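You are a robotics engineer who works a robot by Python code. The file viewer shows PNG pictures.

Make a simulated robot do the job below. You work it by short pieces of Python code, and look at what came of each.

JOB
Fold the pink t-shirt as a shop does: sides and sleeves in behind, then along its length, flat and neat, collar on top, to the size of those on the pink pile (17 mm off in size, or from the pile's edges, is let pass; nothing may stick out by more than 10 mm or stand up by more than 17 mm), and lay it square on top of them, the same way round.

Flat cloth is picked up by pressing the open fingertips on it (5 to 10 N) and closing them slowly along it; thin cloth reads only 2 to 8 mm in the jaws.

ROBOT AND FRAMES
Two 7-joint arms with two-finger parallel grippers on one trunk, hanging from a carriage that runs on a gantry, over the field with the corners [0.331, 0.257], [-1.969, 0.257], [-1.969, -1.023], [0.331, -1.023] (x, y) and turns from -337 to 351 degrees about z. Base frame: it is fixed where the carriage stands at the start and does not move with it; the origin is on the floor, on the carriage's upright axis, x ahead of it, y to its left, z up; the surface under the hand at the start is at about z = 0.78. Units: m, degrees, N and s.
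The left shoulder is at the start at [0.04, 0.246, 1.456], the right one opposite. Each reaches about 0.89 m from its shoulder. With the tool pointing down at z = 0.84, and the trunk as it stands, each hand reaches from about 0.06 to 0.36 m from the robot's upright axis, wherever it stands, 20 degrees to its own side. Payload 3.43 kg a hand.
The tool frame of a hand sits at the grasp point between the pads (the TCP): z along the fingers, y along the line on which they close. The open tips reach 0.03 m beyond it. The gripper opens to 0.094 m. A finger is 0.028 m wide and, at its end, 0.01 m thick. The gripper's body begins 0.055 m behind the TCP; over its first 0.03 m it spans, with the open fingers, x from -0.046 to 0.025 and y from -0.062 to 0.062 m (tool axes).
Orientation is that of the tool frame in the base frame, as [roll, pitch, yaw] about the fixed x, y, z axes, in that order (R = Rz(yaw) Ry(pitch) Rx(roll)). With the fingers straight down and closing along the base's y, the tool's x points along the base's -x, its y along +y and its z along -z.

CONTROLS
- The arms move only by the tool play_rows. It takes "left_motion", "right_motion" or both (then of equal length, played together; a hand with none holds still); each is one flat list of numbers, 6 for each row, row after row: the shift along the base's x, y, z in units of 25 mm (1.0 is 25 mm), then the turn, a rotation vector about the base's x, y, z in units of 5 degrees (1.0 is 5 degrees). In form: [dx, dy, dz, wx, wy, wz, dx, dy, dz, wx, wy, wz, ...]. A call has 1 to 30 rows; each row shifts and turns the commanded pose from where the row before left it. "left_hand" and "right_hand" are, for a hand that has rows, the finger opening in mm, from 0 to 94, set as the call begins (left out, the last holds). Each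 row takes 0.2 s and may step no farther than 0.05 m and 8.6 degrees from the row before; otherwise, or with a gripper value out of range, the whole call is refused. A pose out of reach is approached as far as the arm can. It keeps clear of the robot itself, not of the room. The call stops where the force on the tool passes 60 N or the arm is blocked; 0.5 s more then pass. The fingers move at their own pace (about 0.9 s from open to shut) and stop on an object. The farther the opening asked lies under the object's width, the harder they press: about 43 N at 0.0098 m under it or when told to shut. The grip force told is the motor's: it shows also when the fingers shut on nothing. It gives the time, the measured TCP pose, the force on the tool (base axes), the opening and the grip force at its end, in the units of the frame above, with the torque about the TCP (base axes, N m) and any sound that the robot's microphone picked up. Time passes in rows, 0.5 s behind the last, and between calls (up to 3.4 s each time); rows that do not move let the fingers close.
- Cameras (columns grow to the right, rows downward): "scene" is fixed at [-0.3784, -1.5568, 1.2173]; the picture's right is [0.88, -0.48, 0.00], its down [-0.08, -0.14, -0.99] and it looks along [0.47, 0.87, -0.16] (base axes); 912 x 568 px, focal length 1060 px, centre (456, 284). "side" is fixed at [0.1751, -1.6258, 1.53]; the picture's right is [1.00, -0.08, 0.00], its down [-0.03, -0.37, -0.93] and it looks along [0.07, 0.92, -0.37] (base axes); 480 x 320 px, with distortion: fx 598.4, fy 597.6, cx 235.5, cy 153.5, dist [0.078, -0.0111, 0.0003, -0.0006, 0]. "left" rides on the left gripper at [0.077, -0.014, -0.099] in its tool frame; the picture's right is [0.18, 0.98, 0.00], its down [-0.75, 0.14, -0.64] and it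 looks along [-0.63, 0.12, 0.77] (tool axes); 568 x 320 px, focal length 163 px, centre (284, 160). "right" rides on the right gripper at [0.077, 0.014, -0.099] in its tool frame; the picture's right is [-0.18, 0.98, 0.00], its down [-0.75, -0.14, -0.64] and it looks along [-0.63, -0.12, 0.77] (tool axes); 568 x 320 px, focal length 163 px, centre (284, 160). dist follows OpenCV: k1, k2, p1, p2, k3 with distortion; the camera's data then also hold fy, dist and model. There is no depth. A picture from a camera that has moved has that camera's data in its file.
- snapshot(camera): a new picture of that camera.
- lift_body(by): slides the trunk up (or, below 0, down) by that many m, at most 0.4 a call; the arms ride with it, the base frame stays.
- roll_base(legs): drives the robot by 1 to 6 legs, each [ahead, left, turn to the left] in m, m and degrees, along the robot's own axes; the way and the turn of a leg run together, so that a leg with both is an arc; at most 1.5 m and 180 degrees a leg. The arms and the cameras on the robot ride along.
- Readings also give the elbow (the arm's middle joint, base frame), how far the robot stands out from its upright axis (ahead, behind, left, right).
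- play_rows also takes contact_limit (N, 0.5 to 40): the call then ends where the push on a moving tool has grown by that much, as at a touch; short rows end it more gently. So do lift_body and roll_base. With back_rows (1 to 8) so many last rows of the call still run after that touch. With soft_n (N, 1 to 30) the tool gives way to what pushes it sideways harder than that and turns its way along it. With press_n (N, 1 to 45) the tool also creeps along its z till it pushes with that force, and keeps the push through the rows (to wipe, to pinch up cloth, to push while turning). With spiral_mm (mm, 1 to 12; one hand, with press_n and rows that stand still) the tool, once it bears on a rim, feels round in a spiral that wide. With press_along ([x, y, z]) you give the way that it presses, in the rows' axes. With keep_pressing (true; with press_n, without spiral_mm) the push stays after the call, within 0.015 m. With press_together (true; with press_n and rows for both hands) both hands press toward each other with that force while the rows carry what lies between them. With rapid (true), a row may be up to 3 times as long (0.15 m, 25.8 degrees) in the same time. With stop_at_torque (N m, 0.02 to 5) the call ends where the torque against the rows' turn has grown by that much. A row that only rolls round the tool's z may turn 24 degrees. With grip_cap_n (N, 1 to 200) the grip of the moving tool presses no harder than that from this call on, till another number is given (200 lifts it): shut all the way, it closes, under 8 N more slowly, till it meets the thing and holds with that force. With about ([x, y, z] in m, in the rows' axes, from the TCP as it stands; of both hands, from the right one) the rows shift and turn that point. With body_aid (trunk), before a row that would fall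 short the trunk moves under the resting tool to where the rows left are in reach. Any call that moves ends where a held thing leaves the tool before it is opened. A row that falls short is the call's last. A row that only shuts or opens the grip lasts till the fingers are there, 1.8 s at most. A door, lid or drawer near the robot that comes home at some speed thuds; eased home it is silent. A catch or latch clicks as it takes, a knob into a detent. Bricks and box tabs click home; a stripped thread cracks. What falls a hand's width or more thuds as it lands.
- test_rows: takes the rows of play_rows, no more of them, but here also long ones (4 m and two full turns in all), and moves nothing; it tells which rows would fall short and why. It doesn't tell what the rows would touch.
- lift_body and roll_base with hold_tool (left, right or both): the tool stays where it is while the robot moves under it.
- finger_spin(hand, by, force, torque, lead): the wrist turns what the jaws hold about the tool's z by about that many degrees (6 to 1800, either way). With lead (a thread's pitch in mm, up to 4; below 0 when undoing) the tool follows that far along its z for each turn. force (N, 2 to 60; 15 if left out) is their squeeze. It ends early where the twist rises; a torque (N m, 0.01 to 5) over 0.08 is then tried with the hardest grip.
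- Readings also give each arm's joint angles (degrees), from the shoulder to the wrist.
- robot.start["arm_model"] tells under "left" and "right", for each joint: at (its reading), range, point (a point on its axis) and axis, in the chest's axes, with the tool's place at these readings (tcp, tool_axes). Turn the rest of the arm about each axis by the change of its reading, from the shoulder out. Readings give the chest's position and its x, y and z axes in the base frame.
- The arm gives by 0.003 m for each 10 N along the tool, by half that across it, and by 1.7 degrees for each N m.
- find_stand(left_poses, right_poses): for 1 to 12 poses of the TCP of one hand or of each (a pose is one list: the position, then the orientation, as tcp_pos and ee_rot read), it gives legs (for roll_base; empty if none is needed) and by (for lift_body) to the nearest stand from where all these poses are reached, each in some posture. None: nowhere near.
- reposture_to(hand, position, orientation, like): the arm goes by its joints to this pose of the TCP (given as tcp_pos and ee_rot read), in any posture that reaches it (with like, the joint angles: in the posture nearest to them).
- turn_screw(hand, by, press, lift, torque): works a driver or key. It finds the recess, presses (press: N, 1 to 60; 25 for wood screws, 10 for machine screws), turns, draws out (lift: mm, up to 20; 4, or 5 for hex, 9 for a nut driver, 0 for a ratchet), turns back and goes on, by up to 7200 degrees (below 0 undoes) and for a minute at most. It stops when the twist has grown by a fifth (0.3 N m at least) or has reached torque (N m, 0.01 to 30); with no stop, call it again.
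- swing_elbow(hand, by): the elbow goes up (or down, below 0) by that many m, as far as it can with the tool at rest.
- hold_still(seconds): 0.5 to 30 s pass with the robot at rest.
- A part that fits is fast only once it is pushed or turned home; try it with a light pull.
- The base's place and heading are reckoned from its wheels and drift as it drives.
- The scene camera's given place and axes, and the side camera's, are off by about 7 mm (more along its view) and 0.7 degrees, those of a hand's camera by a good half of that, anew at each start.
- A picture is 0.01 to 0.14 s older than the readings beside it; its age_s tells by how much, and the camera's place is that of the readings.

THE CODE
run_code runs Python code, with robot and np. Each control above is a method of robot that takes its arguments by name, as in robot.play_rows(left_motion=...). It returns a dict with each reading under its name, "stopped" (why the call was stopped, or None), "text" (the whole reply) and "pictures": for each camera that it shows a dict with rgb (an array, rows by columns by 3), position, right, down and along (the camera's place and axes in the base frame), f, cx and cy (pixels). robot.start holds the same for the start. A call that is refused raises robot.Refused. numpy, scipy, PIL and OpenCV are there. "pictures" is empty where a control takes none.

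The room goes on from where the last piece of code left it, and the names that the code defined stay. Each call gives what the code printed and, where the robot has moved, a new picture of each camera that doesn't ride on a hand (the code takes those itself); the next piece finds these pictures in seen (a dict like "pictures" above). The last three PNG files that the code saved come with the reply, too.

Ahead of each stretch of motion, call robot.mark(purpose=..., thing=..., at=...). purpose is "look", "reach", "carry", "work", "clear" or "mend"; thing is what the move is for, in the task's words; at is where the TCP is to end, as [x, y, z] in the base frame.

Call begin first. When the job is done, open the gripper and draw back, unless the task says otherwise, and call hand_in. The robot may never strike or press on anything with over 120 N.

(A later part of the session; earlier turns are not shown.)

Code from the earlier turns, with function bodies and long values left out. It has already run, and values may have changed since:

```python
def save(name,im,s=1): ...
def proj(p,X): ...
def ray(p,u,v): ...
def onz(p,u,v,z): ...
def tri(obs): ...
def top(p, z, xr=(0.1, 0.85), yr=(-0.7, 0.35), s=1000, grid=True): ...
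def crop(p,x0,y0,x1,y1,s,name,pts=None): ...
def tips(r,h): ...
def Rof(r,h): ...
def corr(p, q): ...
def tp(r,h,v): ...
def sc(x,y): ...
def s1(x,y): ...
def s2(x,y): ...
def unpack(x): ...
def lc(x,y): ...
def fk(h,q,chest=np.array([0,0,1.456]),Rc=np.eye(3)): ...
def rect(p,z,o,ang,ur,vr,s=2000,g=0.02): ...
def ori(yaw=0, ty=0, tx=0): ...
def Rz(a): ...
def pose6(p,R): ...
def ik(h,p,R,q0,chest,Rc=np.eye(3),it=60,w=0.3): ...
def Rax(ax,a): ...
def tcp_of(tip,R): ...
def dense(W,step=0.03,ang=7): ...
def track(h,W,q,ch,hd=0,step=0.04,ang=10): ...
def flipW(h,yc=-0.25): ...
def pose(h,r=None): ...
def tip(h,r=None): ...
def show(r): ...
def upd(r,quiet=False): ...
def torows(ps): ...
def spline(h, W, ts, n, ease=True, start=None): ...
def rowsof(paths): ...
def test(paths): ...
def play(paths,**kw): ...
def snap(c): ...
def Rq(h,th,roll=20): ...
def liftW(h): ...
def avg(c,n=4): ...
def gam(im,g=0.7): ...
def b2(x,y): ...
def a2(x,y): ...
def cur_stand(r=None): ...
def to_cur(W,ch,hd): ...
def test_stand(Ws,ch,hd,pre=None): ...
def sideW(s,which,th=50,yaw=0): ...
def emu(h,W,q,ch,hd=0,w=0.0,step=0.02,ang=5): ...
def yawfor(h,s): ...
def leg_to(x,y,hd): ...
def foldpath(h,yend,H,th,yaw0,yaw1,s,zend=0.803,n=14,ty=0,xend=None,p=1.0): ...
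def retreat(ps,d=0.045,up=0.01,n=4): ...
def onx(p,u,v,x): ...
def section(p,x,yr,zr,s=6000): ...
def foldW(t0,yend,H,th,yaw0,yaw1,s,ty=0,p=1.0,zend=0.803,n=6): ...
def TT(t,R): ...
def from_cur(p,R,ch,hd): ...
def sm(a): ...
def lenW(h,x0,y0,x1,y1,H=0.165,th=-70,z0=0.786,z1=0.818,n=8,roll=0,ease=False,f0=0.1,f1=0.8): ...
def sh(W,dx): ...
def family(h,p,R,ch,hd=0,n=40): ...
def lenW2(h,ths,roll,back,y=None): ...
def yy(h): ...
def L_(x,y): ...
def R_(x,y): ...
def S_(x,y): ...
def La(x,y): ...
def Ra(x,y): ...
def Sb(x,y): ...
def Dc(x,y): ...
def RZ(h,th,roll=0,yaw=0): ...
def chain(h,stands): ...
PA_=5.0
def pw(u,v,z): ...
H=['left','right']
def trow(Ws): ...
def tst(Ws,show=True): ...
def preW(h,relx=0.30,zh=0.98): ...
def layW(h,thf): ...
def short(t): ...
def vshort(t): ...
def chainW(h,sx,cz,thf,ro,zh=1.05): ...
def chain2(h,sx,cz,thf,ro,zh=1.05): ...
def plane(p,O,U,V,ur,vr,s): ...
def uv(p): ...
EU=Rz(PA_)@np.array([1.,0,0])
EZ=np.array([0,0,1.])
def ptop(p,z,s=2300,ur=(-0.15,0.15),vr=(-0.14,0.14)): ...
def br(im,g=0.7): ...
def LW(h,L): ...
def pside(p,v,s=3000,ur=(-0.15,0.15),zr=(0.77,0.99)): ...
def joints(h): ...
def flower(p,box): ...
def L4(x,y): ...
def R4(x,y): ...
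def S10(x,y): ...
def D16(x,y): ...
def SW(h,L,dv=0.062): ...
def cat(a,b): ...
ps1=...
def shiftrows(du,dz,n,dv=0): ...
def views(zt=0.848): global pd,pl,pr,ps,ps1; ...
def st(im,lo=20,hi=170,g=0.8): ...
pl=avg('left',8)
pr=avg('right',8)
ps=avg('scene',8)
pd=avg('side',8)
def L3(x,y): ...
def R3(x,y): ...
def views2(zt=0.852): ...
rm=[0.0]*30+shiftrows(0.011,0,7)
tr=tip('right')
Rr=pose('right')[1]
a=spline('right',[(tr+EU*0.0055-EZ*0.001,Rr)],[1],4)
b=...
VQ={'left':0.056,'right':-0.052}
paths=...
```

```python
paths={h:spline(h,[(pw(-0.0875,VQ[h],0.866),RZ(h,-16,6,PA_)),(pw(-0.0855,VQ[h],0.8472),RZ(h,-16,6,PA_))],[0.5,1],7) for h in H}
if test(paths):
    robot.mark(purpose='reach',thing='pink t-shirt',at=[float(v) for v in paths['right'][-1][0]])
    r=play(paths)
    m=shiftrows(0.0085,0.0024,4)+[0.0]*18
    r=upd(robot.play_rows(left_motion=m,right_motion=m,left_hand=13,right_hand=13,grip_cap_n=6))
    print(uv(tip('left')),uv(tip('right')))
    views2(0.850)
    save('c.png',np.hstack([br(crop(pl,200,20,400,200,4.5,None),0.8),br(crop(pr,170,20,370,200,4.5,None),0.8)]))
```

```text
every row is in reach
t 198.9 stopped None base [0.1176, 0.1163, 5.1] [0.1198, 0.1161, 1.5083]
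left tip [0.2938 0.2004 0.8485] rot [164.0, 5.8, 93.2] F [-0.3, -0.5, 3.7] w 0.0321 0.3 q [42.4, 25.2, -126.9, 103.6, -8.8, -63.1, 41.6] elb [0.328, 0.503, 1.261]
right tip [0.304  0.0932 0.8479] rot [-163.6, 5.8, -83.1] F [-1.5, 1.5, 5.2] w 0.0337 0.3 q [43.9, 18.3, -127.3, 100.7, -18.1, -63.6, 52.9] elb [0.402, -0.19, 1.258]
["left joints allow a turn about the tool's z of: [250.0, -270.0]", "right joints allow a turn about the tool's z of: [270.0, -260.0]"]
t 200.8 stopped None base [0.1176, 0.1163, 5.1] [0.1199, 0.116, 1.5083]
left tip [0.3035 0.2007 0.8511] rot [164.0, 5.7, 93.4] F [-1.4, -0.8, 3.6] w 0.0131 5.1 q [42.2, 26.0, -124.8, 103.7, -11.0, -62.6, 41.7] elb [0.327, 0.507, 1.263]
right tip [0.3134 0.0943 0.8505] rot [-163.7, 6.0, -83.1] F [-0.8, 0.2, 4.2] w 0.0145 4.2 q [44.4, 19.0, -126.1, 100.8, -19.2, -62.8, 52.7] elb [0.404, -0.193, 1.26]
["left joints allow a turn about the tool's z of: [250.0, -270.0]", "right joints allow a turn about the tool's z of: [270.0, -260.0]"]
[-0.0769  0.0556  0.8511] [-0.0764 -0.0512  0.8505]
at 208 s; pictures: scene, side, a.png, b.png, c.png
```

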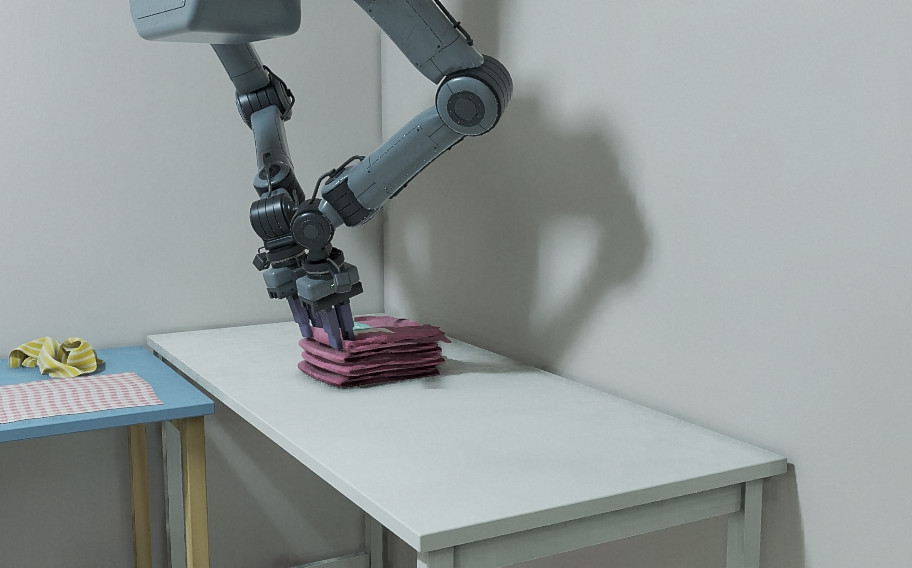

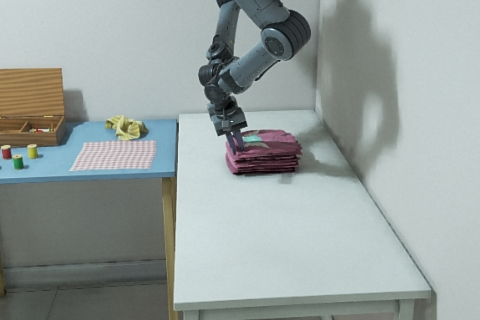

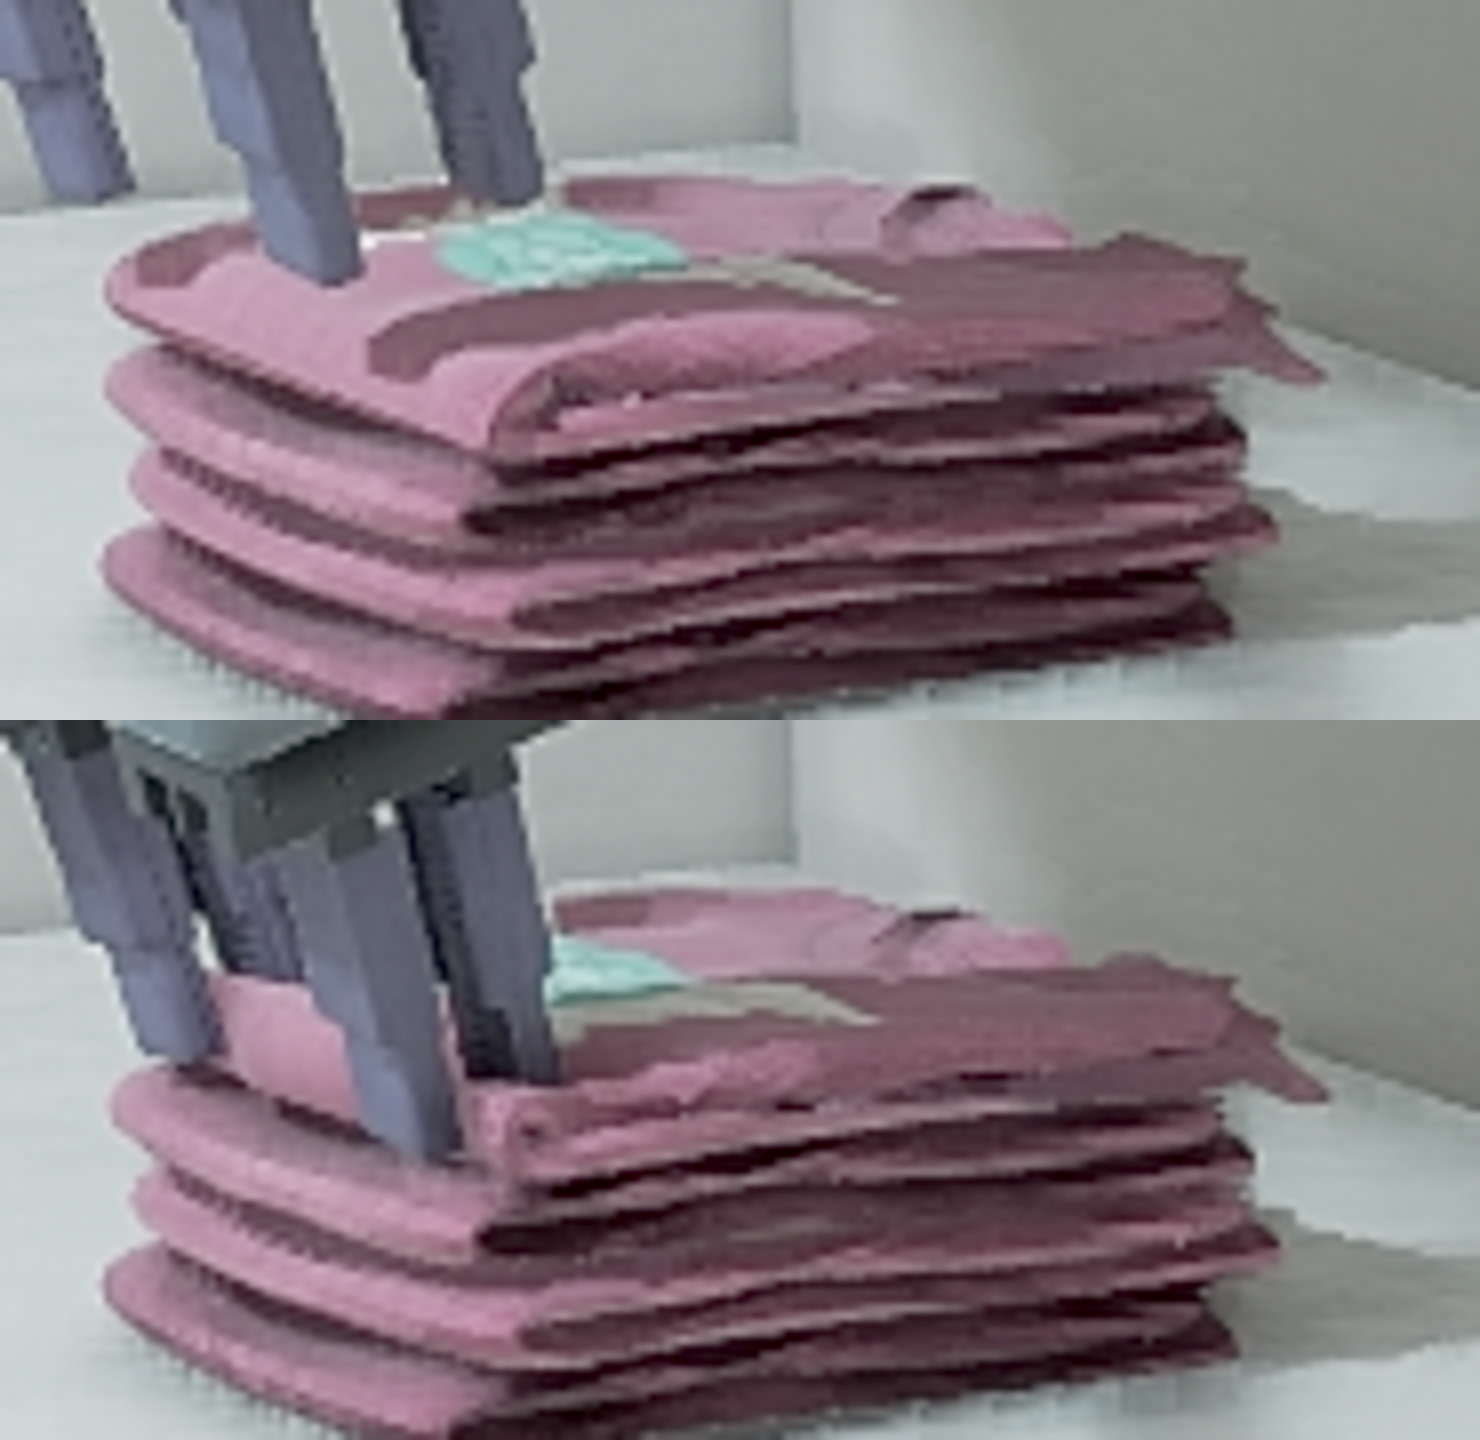

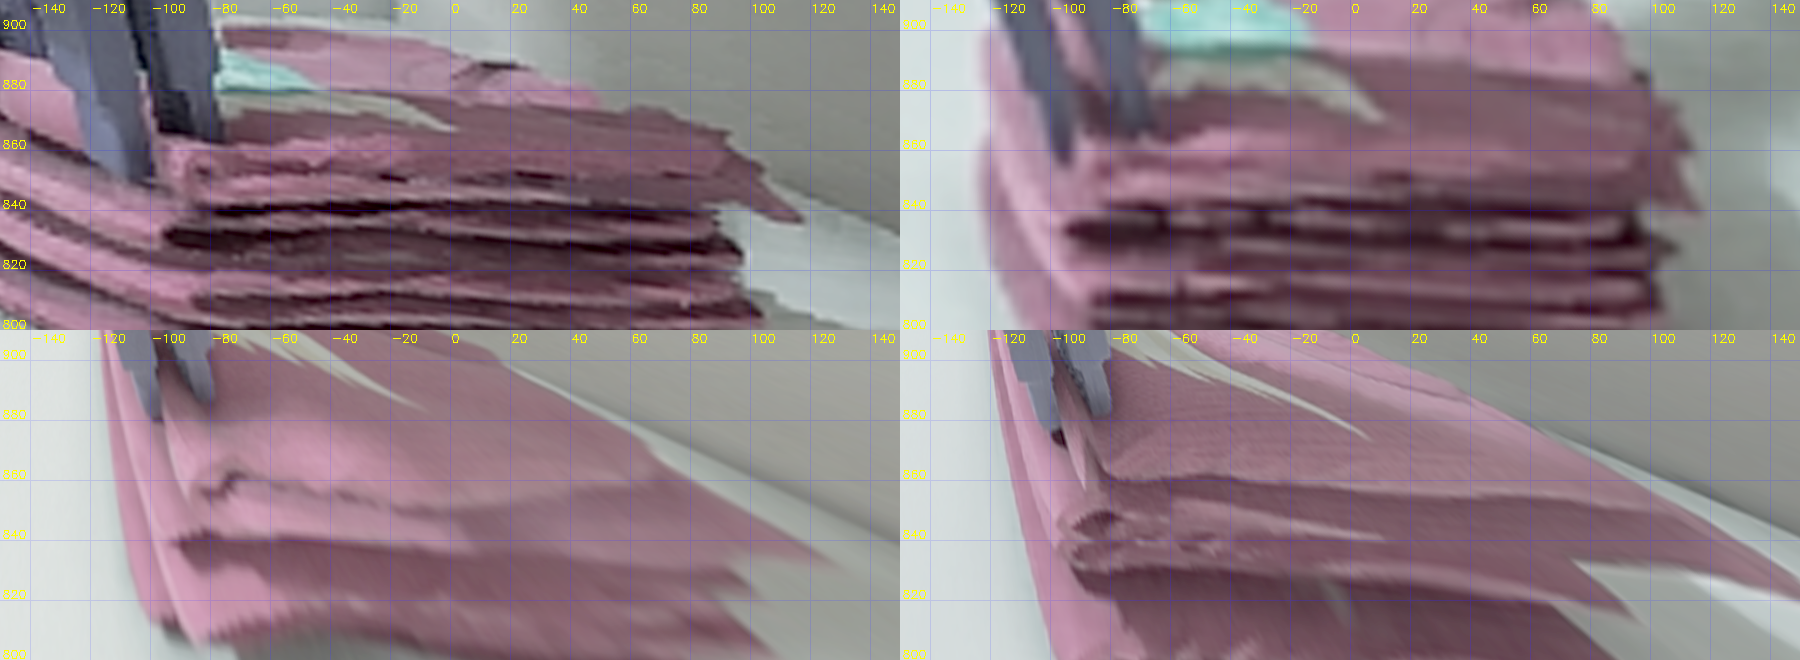

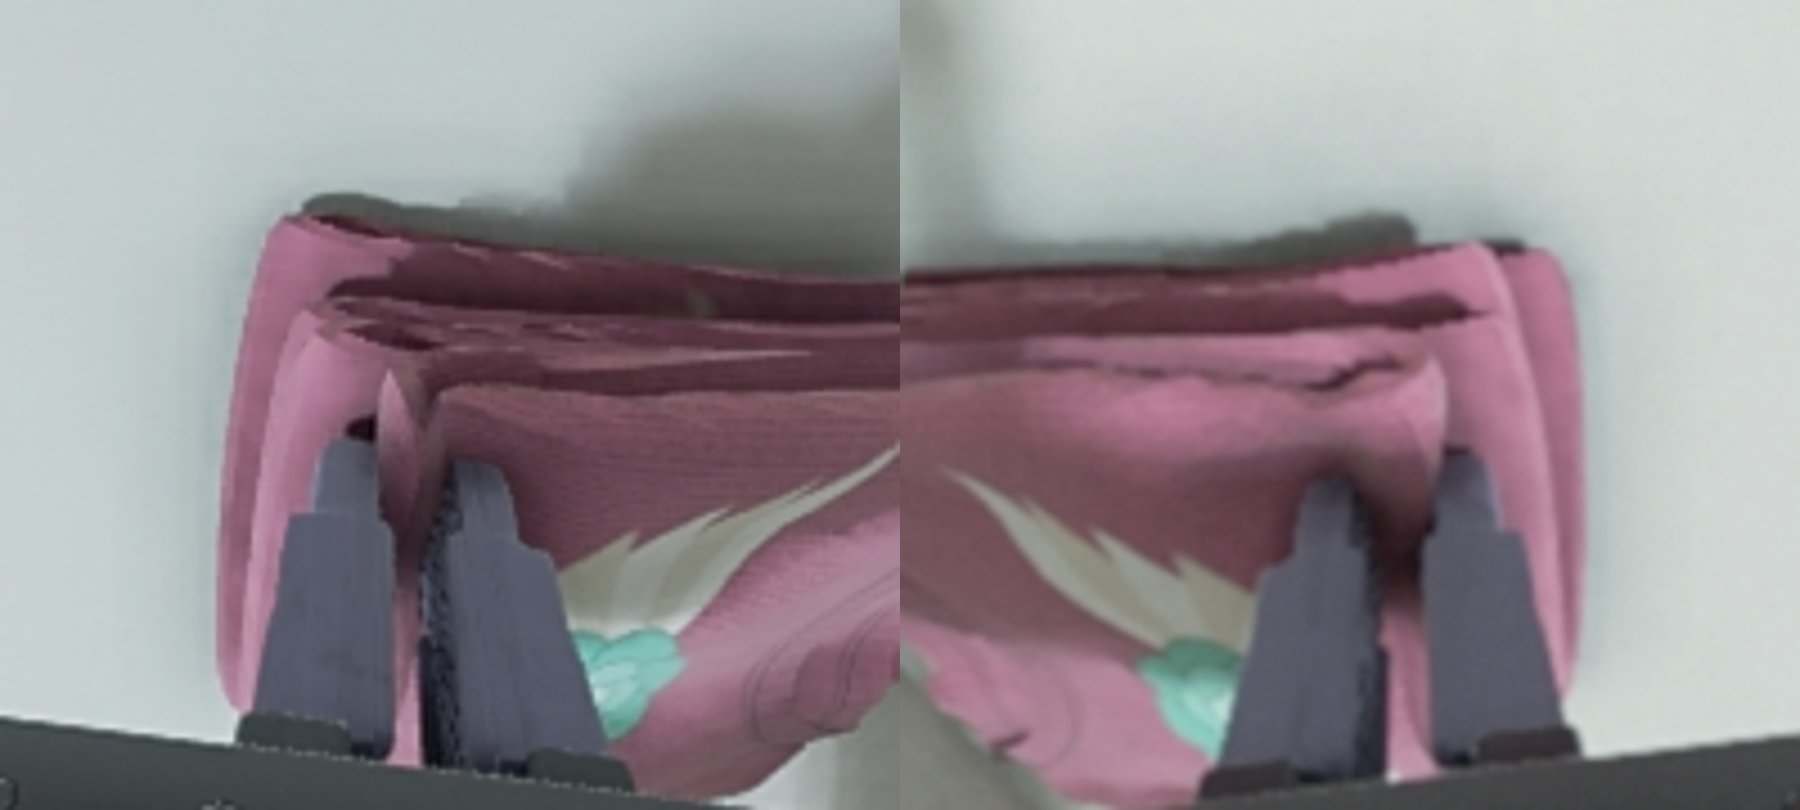

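```python
m=shiftrows(-0.001,0.004,2)+shiftrows(-0.013,0,7)
robot.mark(purpose='mend',thing='pink t-shirt',at=[float(v) for v in pose('right')[0]-EU*0.014+EZ*0.004])
r=upd(robot.play_rows(left_motion=m,right_motion=m))
print(uv(tip('left')),uv(tip('right')))
def views1(zt=0.85):
    global ps,pd,pl,pr,ps1
    ps1=ps
    ps=snap('scene'); pd=snap('side'); pl=snap('left'); pr=snap('right')
    save('a.png',np.vstack([br(crop(ps1,285,295,470,395,7,None)),br(crop(ps,285,295,470,395,7,None))]))
    save('b.png',np.hstack([br(pside(ps,-0.090,zr=(0.77,0.91))),br(pside(pd,-0.090,zr=(0.77,0.91)))]))
    save('c.png',np.hstack([br(ptop(pl,zt,3000),0.55),br(ptop(pr,zt,3000),0.55)]))
views1()
```

```text
t 209.1 stopped stopped in row 2 (left hand): the held thing left the tool; the commanded pose is now the measured one base [0.1176, 0.1163, 5.1] [0.12, 0.1161, 1.5082]
left tip [0.3025 0.2013 0.8529] rot [164.1, 5.7, 93.4] F [-0.1, -1.1, 1.3] w 0.0128 2.5 q [42.3, 26.2, -124.7, 104.2, -11.0, -62.9, 41.7] elb [0.326, 0.508, 1.263]
right tip [0.3126 0.0935 0.8527] rot [-163.9, 5.8, -83.2] F [0.7, 0.3, 3.6] w 0.0112 5.5 q [44.1, 19.4, -125.2, 101.3, -20.2, -63.2, 52.8] elb [0.402, -0.196, 1.26]
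["left joints allow a turn about the tool's z of: [260.0, -270.0]", "right joints allow a turn about the tool's z of: [270.0, -260.0]", 'stopped in row 2 (left hand): the held thing left the tool; the commanded pose is now the measured one']
[-0.0779  0.0563  0.8529] [-0.0772 -0.052   0.8527]
at 209 s; pictures: scene, side, a.png, b.png, c.png
```

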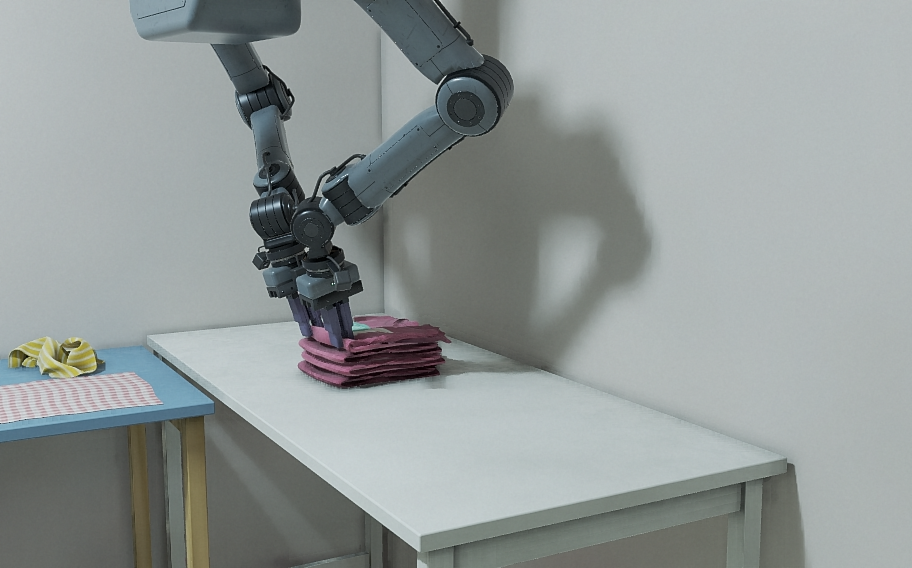

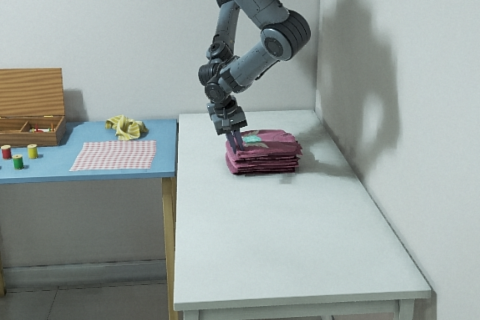

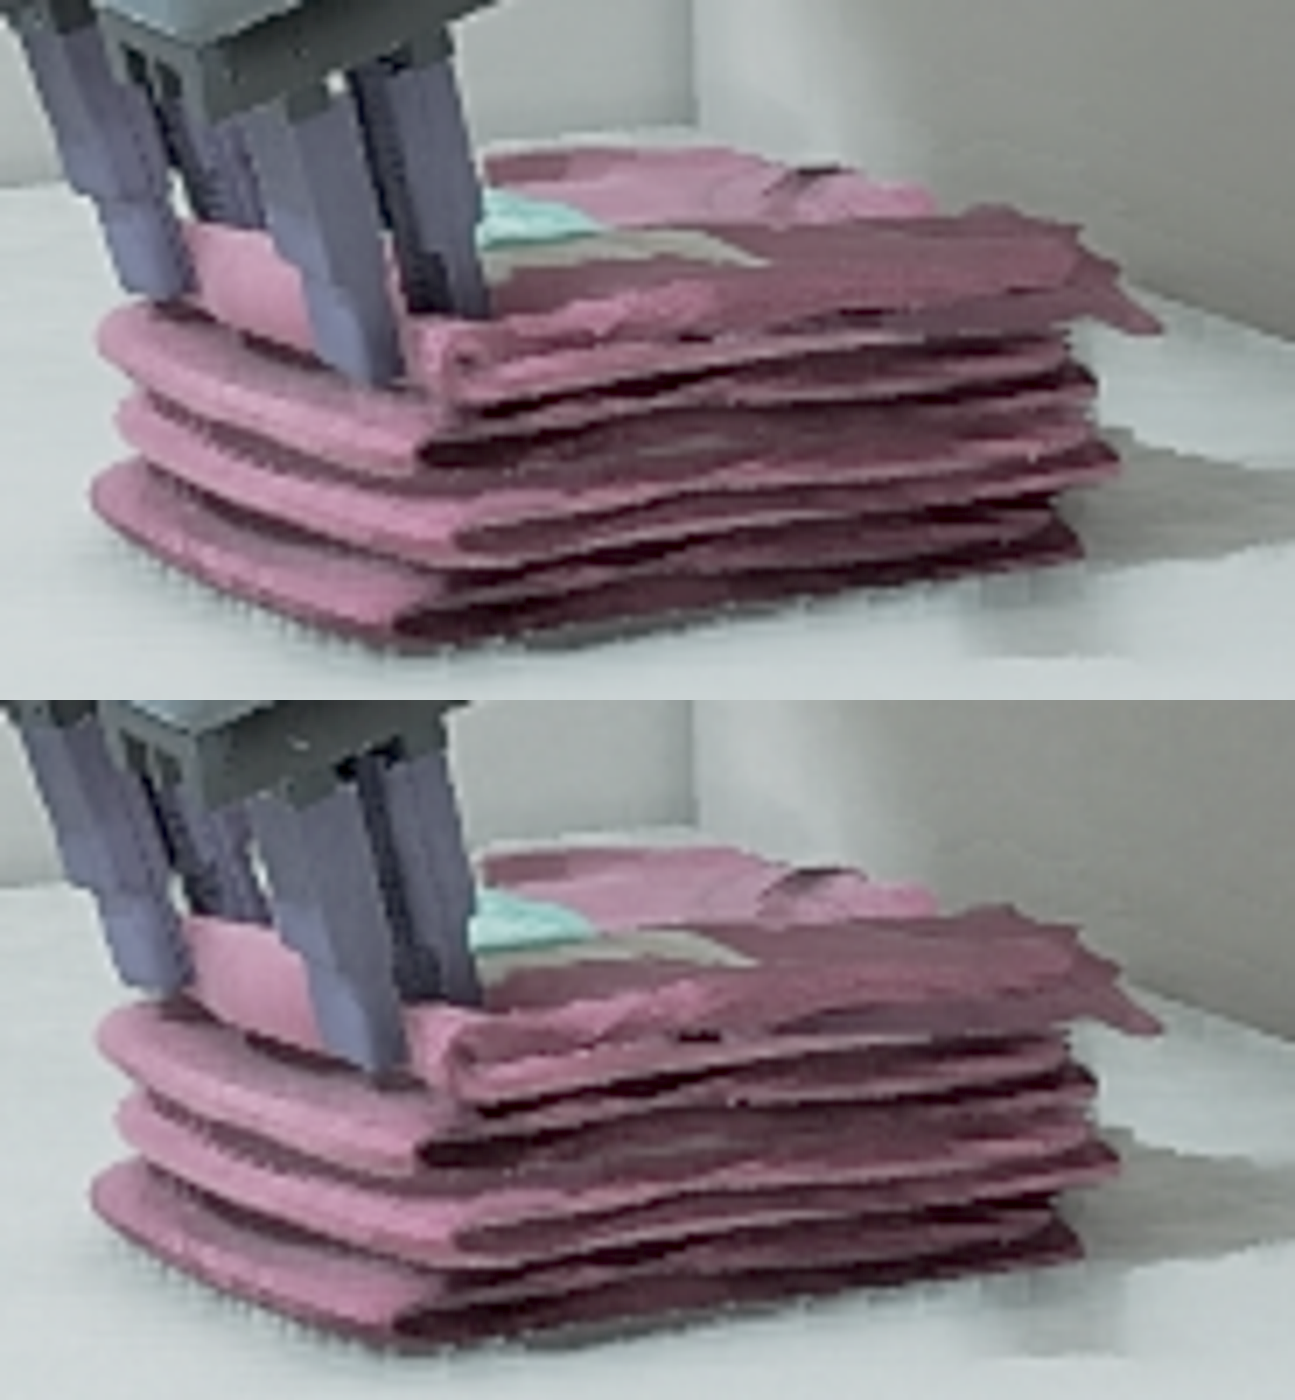

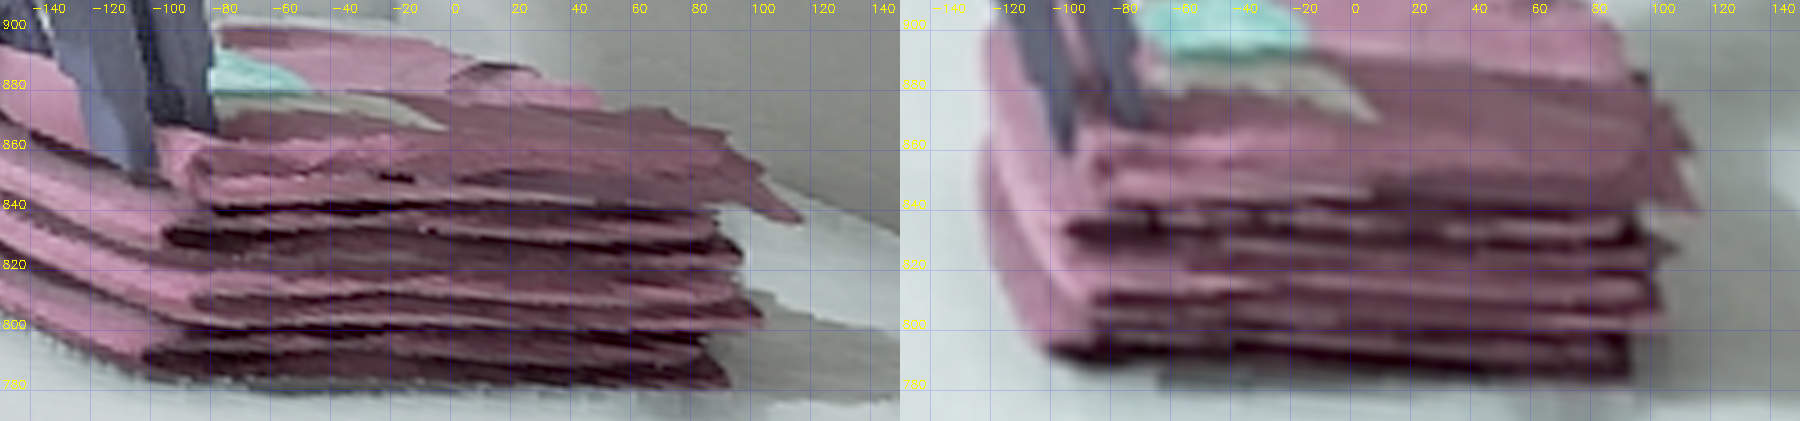

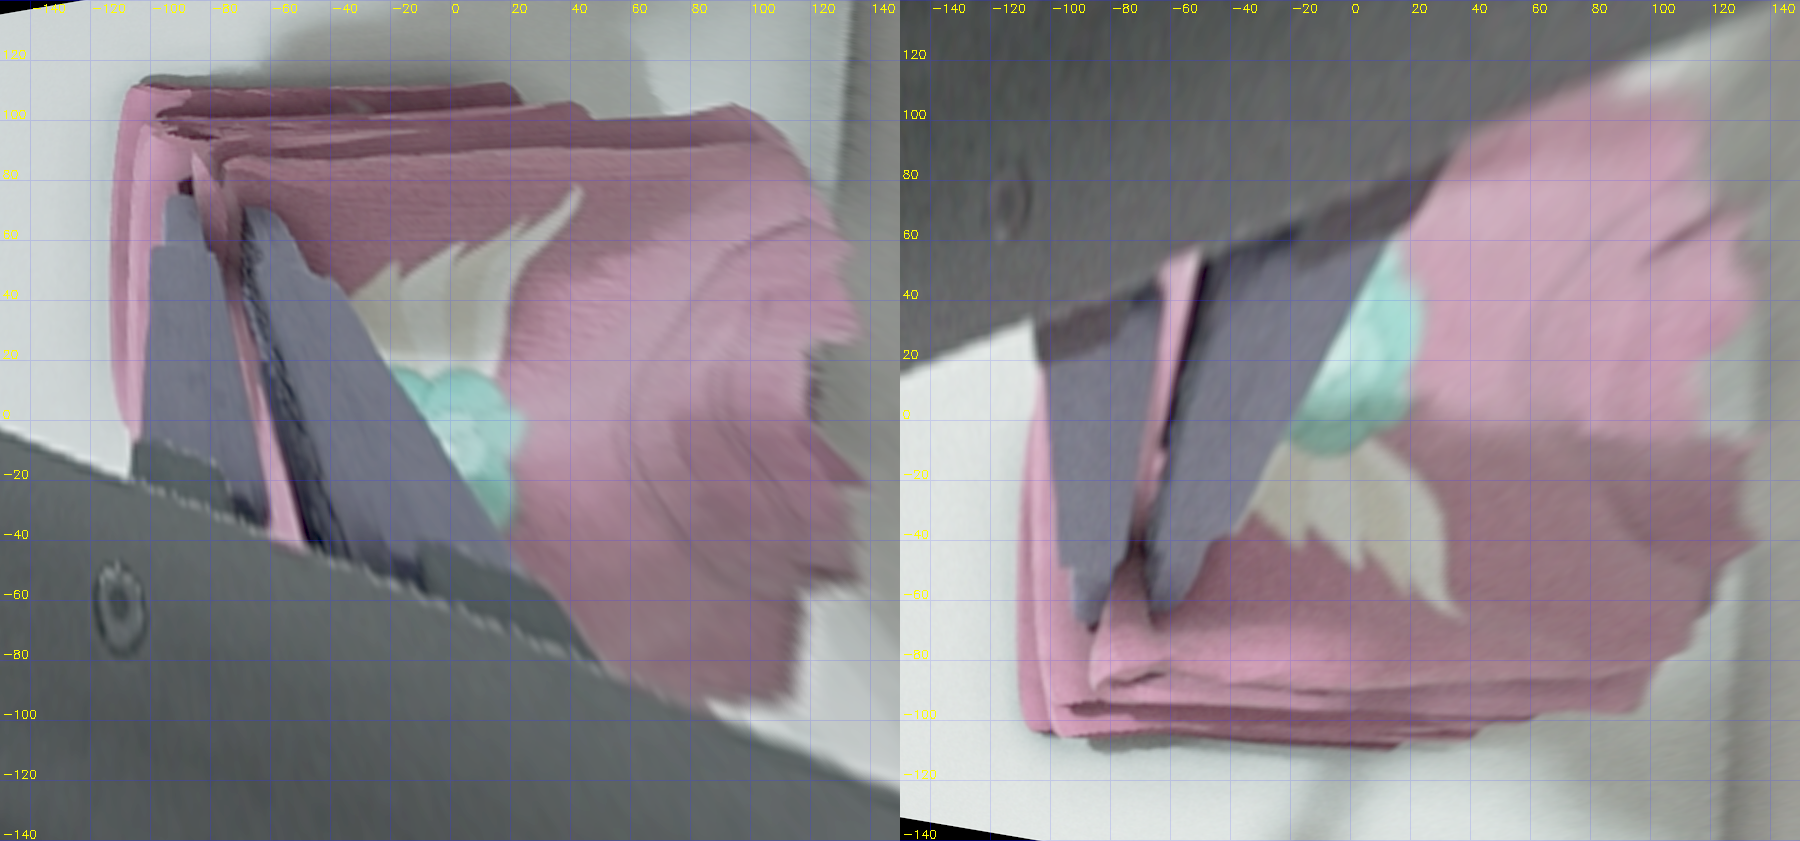

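```python
m=[0.0]*24+shiftrows(-0.001,0.002,1)+shiftrows(-0.012,0,7)
robot.mark(purpose='mend',thing='pink t-shirt',at=[float(v) for v in pose('right')[0]-EU*0.013+EZ*0.002])
r=upd(robot.play_rows(left_motion=m,right_motion=m,left_hand=0,right_hand=0,grip_cap_n=6))
print(uv(tip('left')),uv(tip('right')))
views1()
```

```text
t 212.3 stopped None base [0.1176, 0.1163, 5.1] [0.1202, 0.1161, 1.5082]
left tip [0.2904 0.2004 0.8557] rot [163.8, 5.7, 93.3] F [3.0, -0.5, 1.7] w 0.0071 19.4 q [42.3, 25.7, -126.9, 105.3, -8.4, -64.7, 41.3] elb [0.326, 0.505, 1.262]
right tip [0.3021 0.0933 0.8563] rot [-163.5, 5.9, -83.3] F [0.7, 1.3, 4.4] w 0.0071 19.1 q [43.7, 19.1, -126.4, 102.5, -18.7, -65.1, 52.7] elb [0.401, -0.194, 1.258]
["left joints allow a turn about the tool's z of: [260.0, -270.0]", "right joints allow a turn about the tool's z of: [270.0, -270.0]"]
[-0.09    0.0565  0.8557] [-0.0877 -0.0512  0.8563]
at 214 s; pictures: scene, side, a.png, b.png, c.png
```

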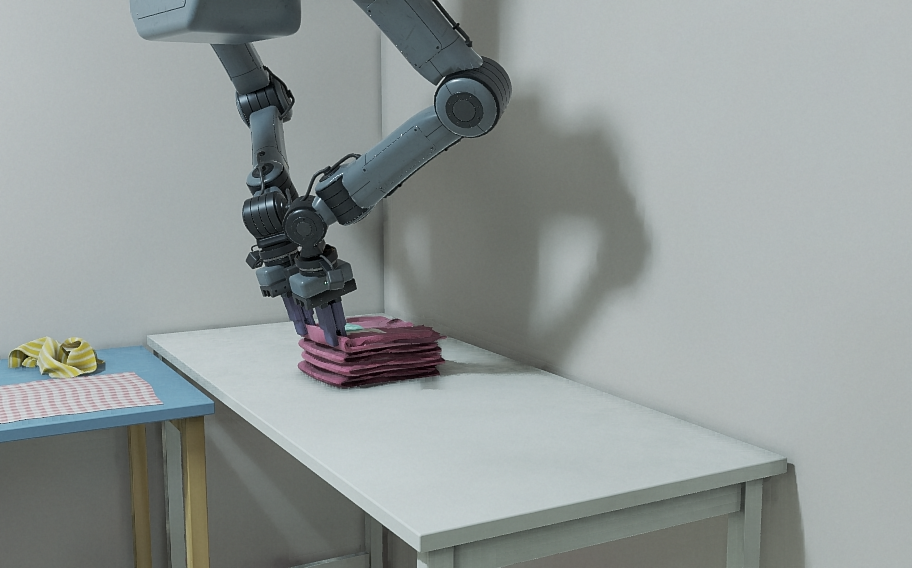

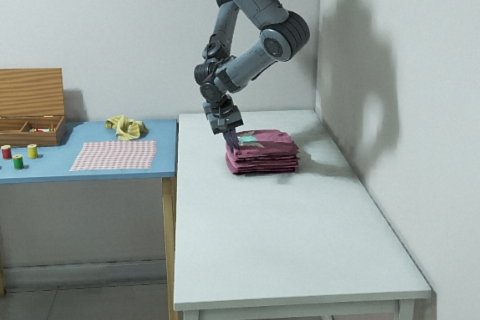

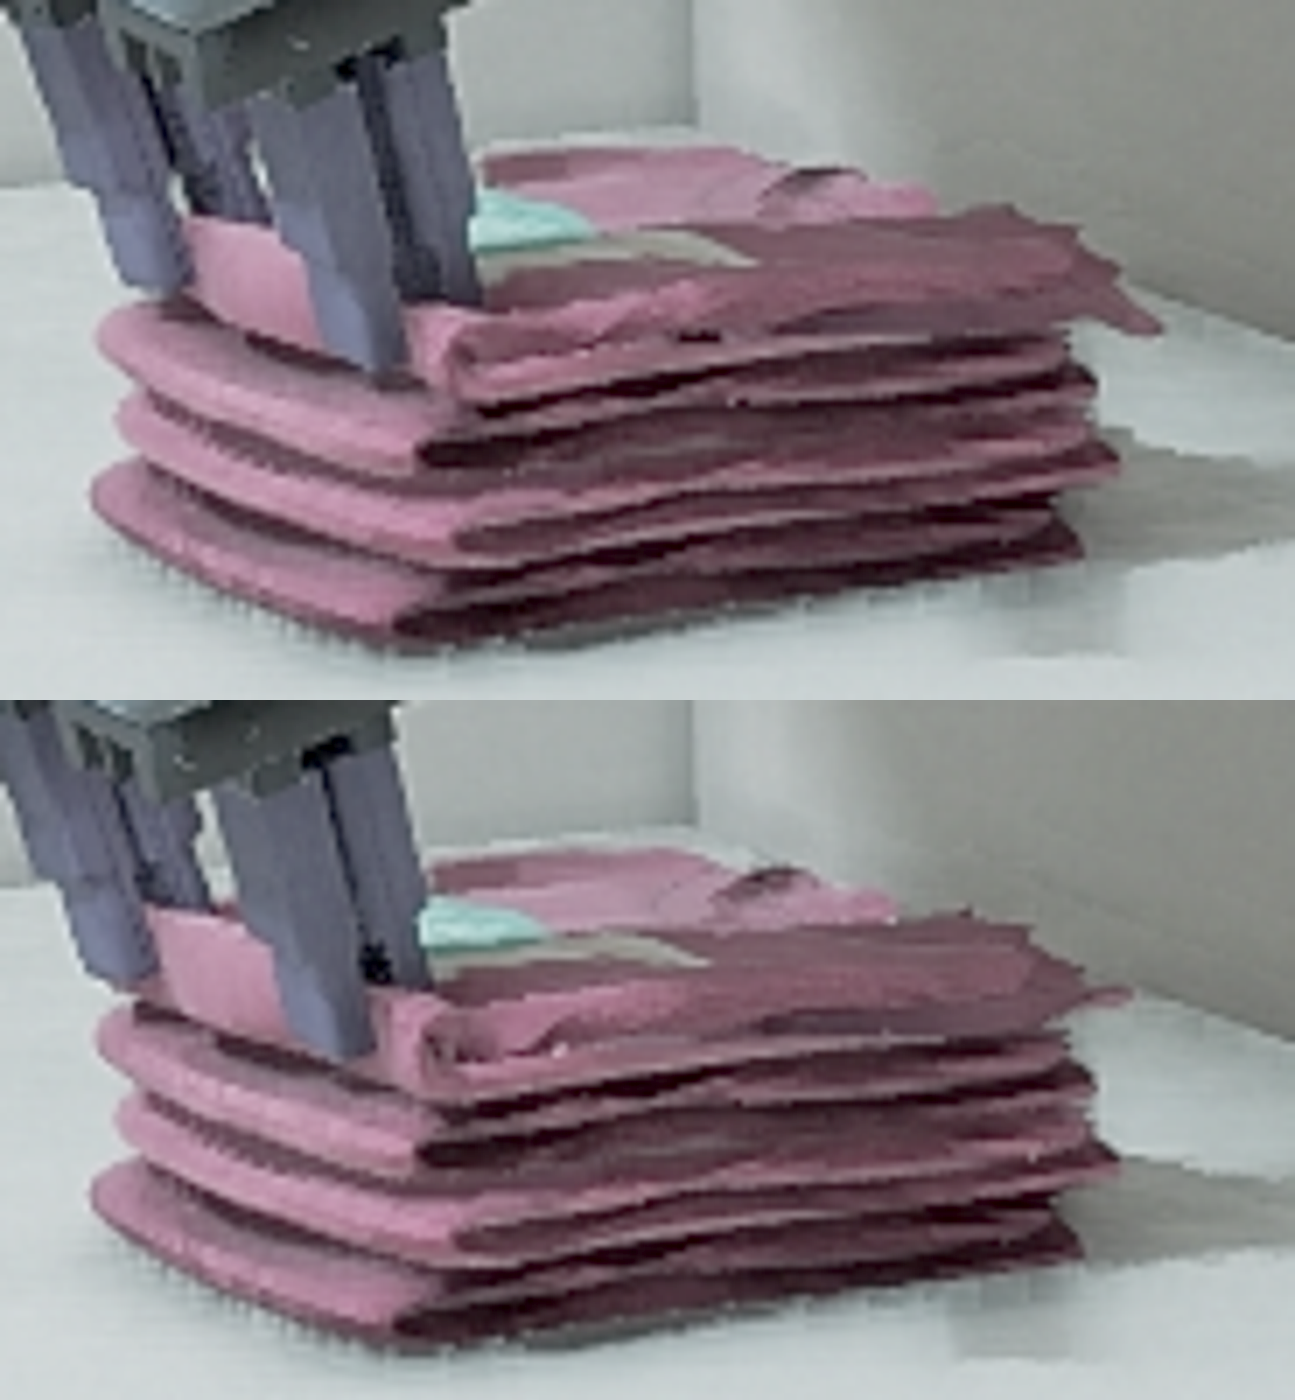

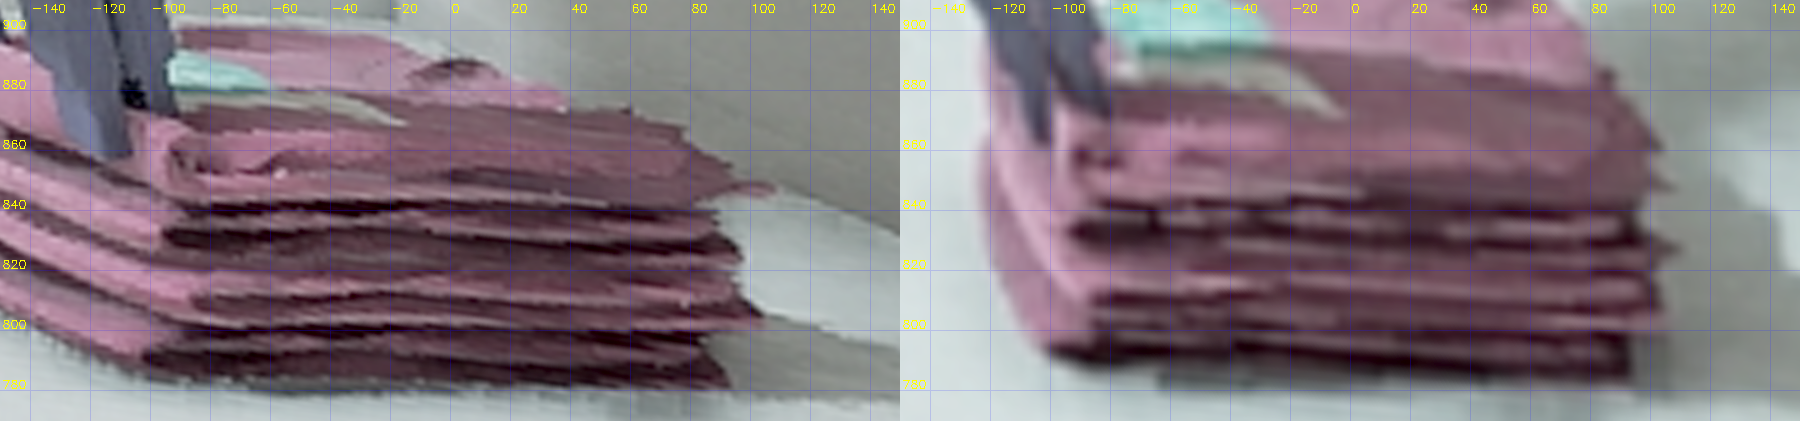

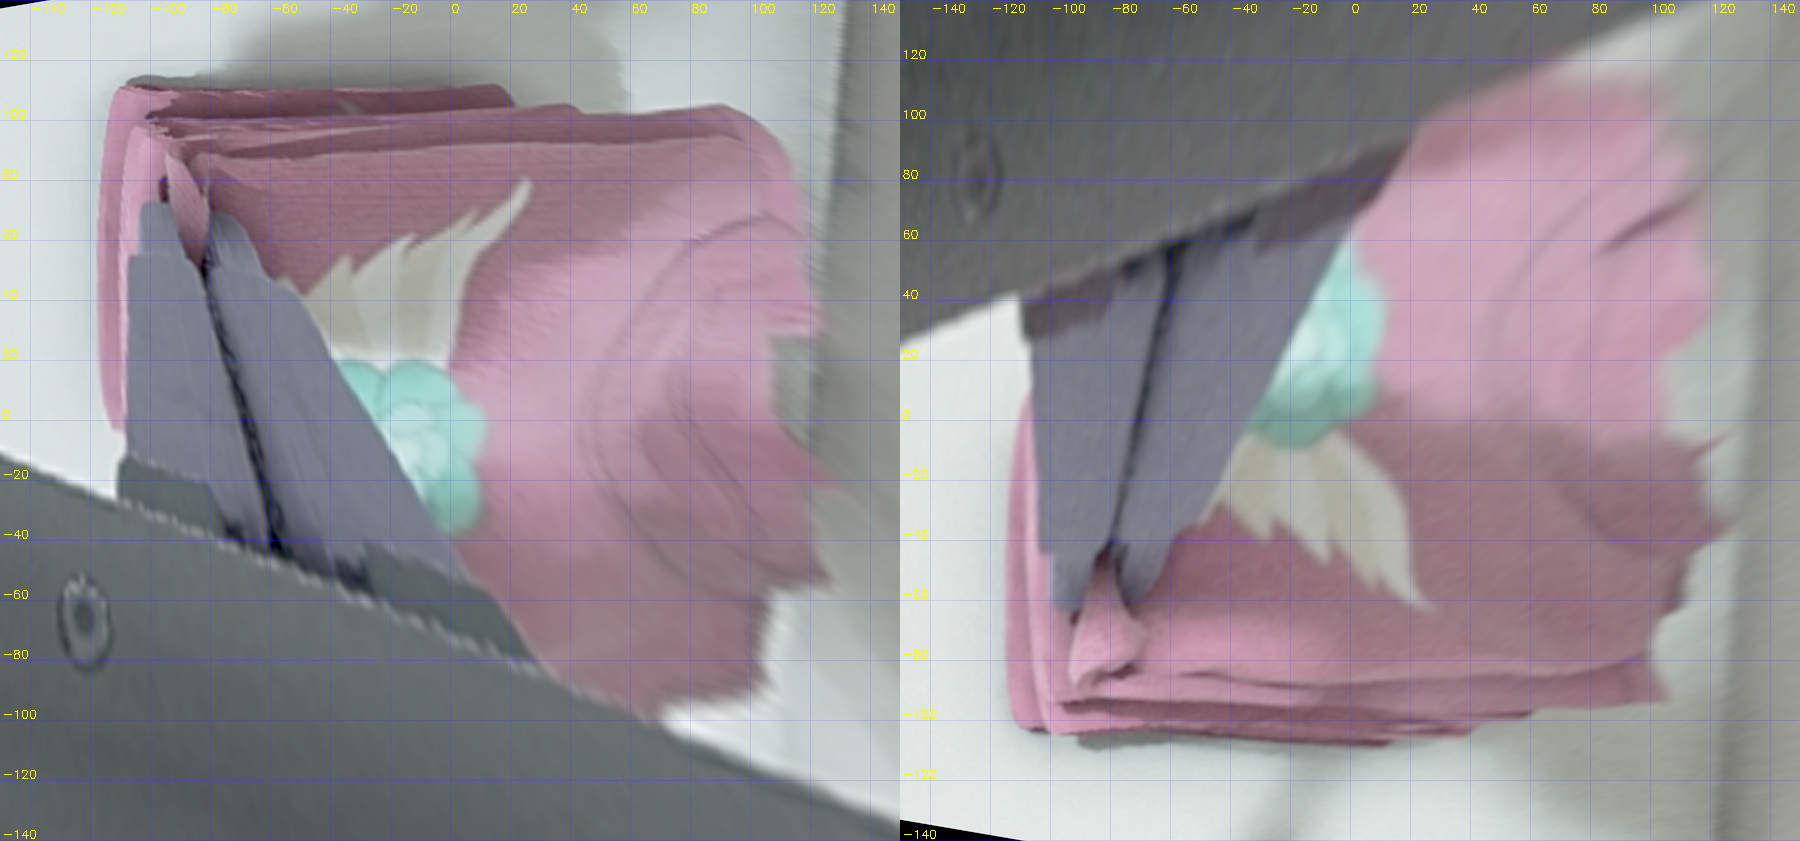

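```python
m=shiftrows(-0.004,0,3)+shiftrows(0,-0.005,2)
robot.mark(purpose='mend',thing='pink t-shirt',at=[float(v) for v in pose('right')[0]-EU*0.004-EZ*0.005])
r=upd(robot.play_rows(left_motion=m,right_motion=m))
m=[0.0]*24+shiftrows(0,0.034,5)
robot.mark(purpose='clear',thing='pink t-shirt',at=[float(v) for v in pose('right')[0]+EZ*0.034])
r=upd(robot.play_rows(left_motion=m,right_motion=m,left_hand=26,right_hand=26))
print(uv(tip('left')),uv(tip('right')))
views1()
```

```text
t 215.2 stopped None base [0.1176, 0.1163, 5.1] [0.1201, 0.1161, 1.5084]
left tip [0.2861 0.1995 0.8524] rot [163.7, 5.7, 93.3] F [0.7, -0.7, 8.4] w 0.0075 20.1 q [42.1, 25.0, -128.0, 104.7, -7.1, -64.7, 41.1] elb [0.326, 0.502, 1.26]
right tip [0.2972 0.093  0.8531] rot [-163.3, 5.9, -83.3] F [0.9, 1.9, 10.2] w 0.0075 21.0 q [43.5, 18.5, -127.6, 102.0, -17.2, -65.3, 52.5] elb [0.4, -0.191, 1.257]
["left joints allow a turn about the tool's z of: [250.0, -270.0]", "right joints allow a turn about the tool's z of: [270.0, -260.0]"]
t 219.7 stopped None base [0.1176, 0.1163, 5.1] [0.1198, 0.1161, 1.5082]
left tip [0.2853 0.2002 0.8841] rot [163.8, 5.7, 93.4] F [0.1, -0.9, -1.8] w 0.0262 0.0 q [42.2, 28.5, -124.3, 111.1, -10.9, -68.4, 40.7] elb [0.3221, 0.52, 1.267]
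right tip [0.2954 0.0925 0.8836] rot [-163.8, 6.0, -83.0] F [0.8, 1.1, 0.1] w 0.026 0.2 q [42.7, 22.3, -122.3, 108.1, -22.8, -68.6, 52.3] elb [0.396, -0.212, 1.259]
["left joints allow a turn about the tool's z of: [270.0, -270.0]", "right joints allow a turn about the tool's z of: [270.0, -280.0]"]
[-0.0951  0.0567  0.8841] [-0.0944 -0.0515  0.8836]
at 220 s; pictures: scene, side, a.png, b.png, c.png
```

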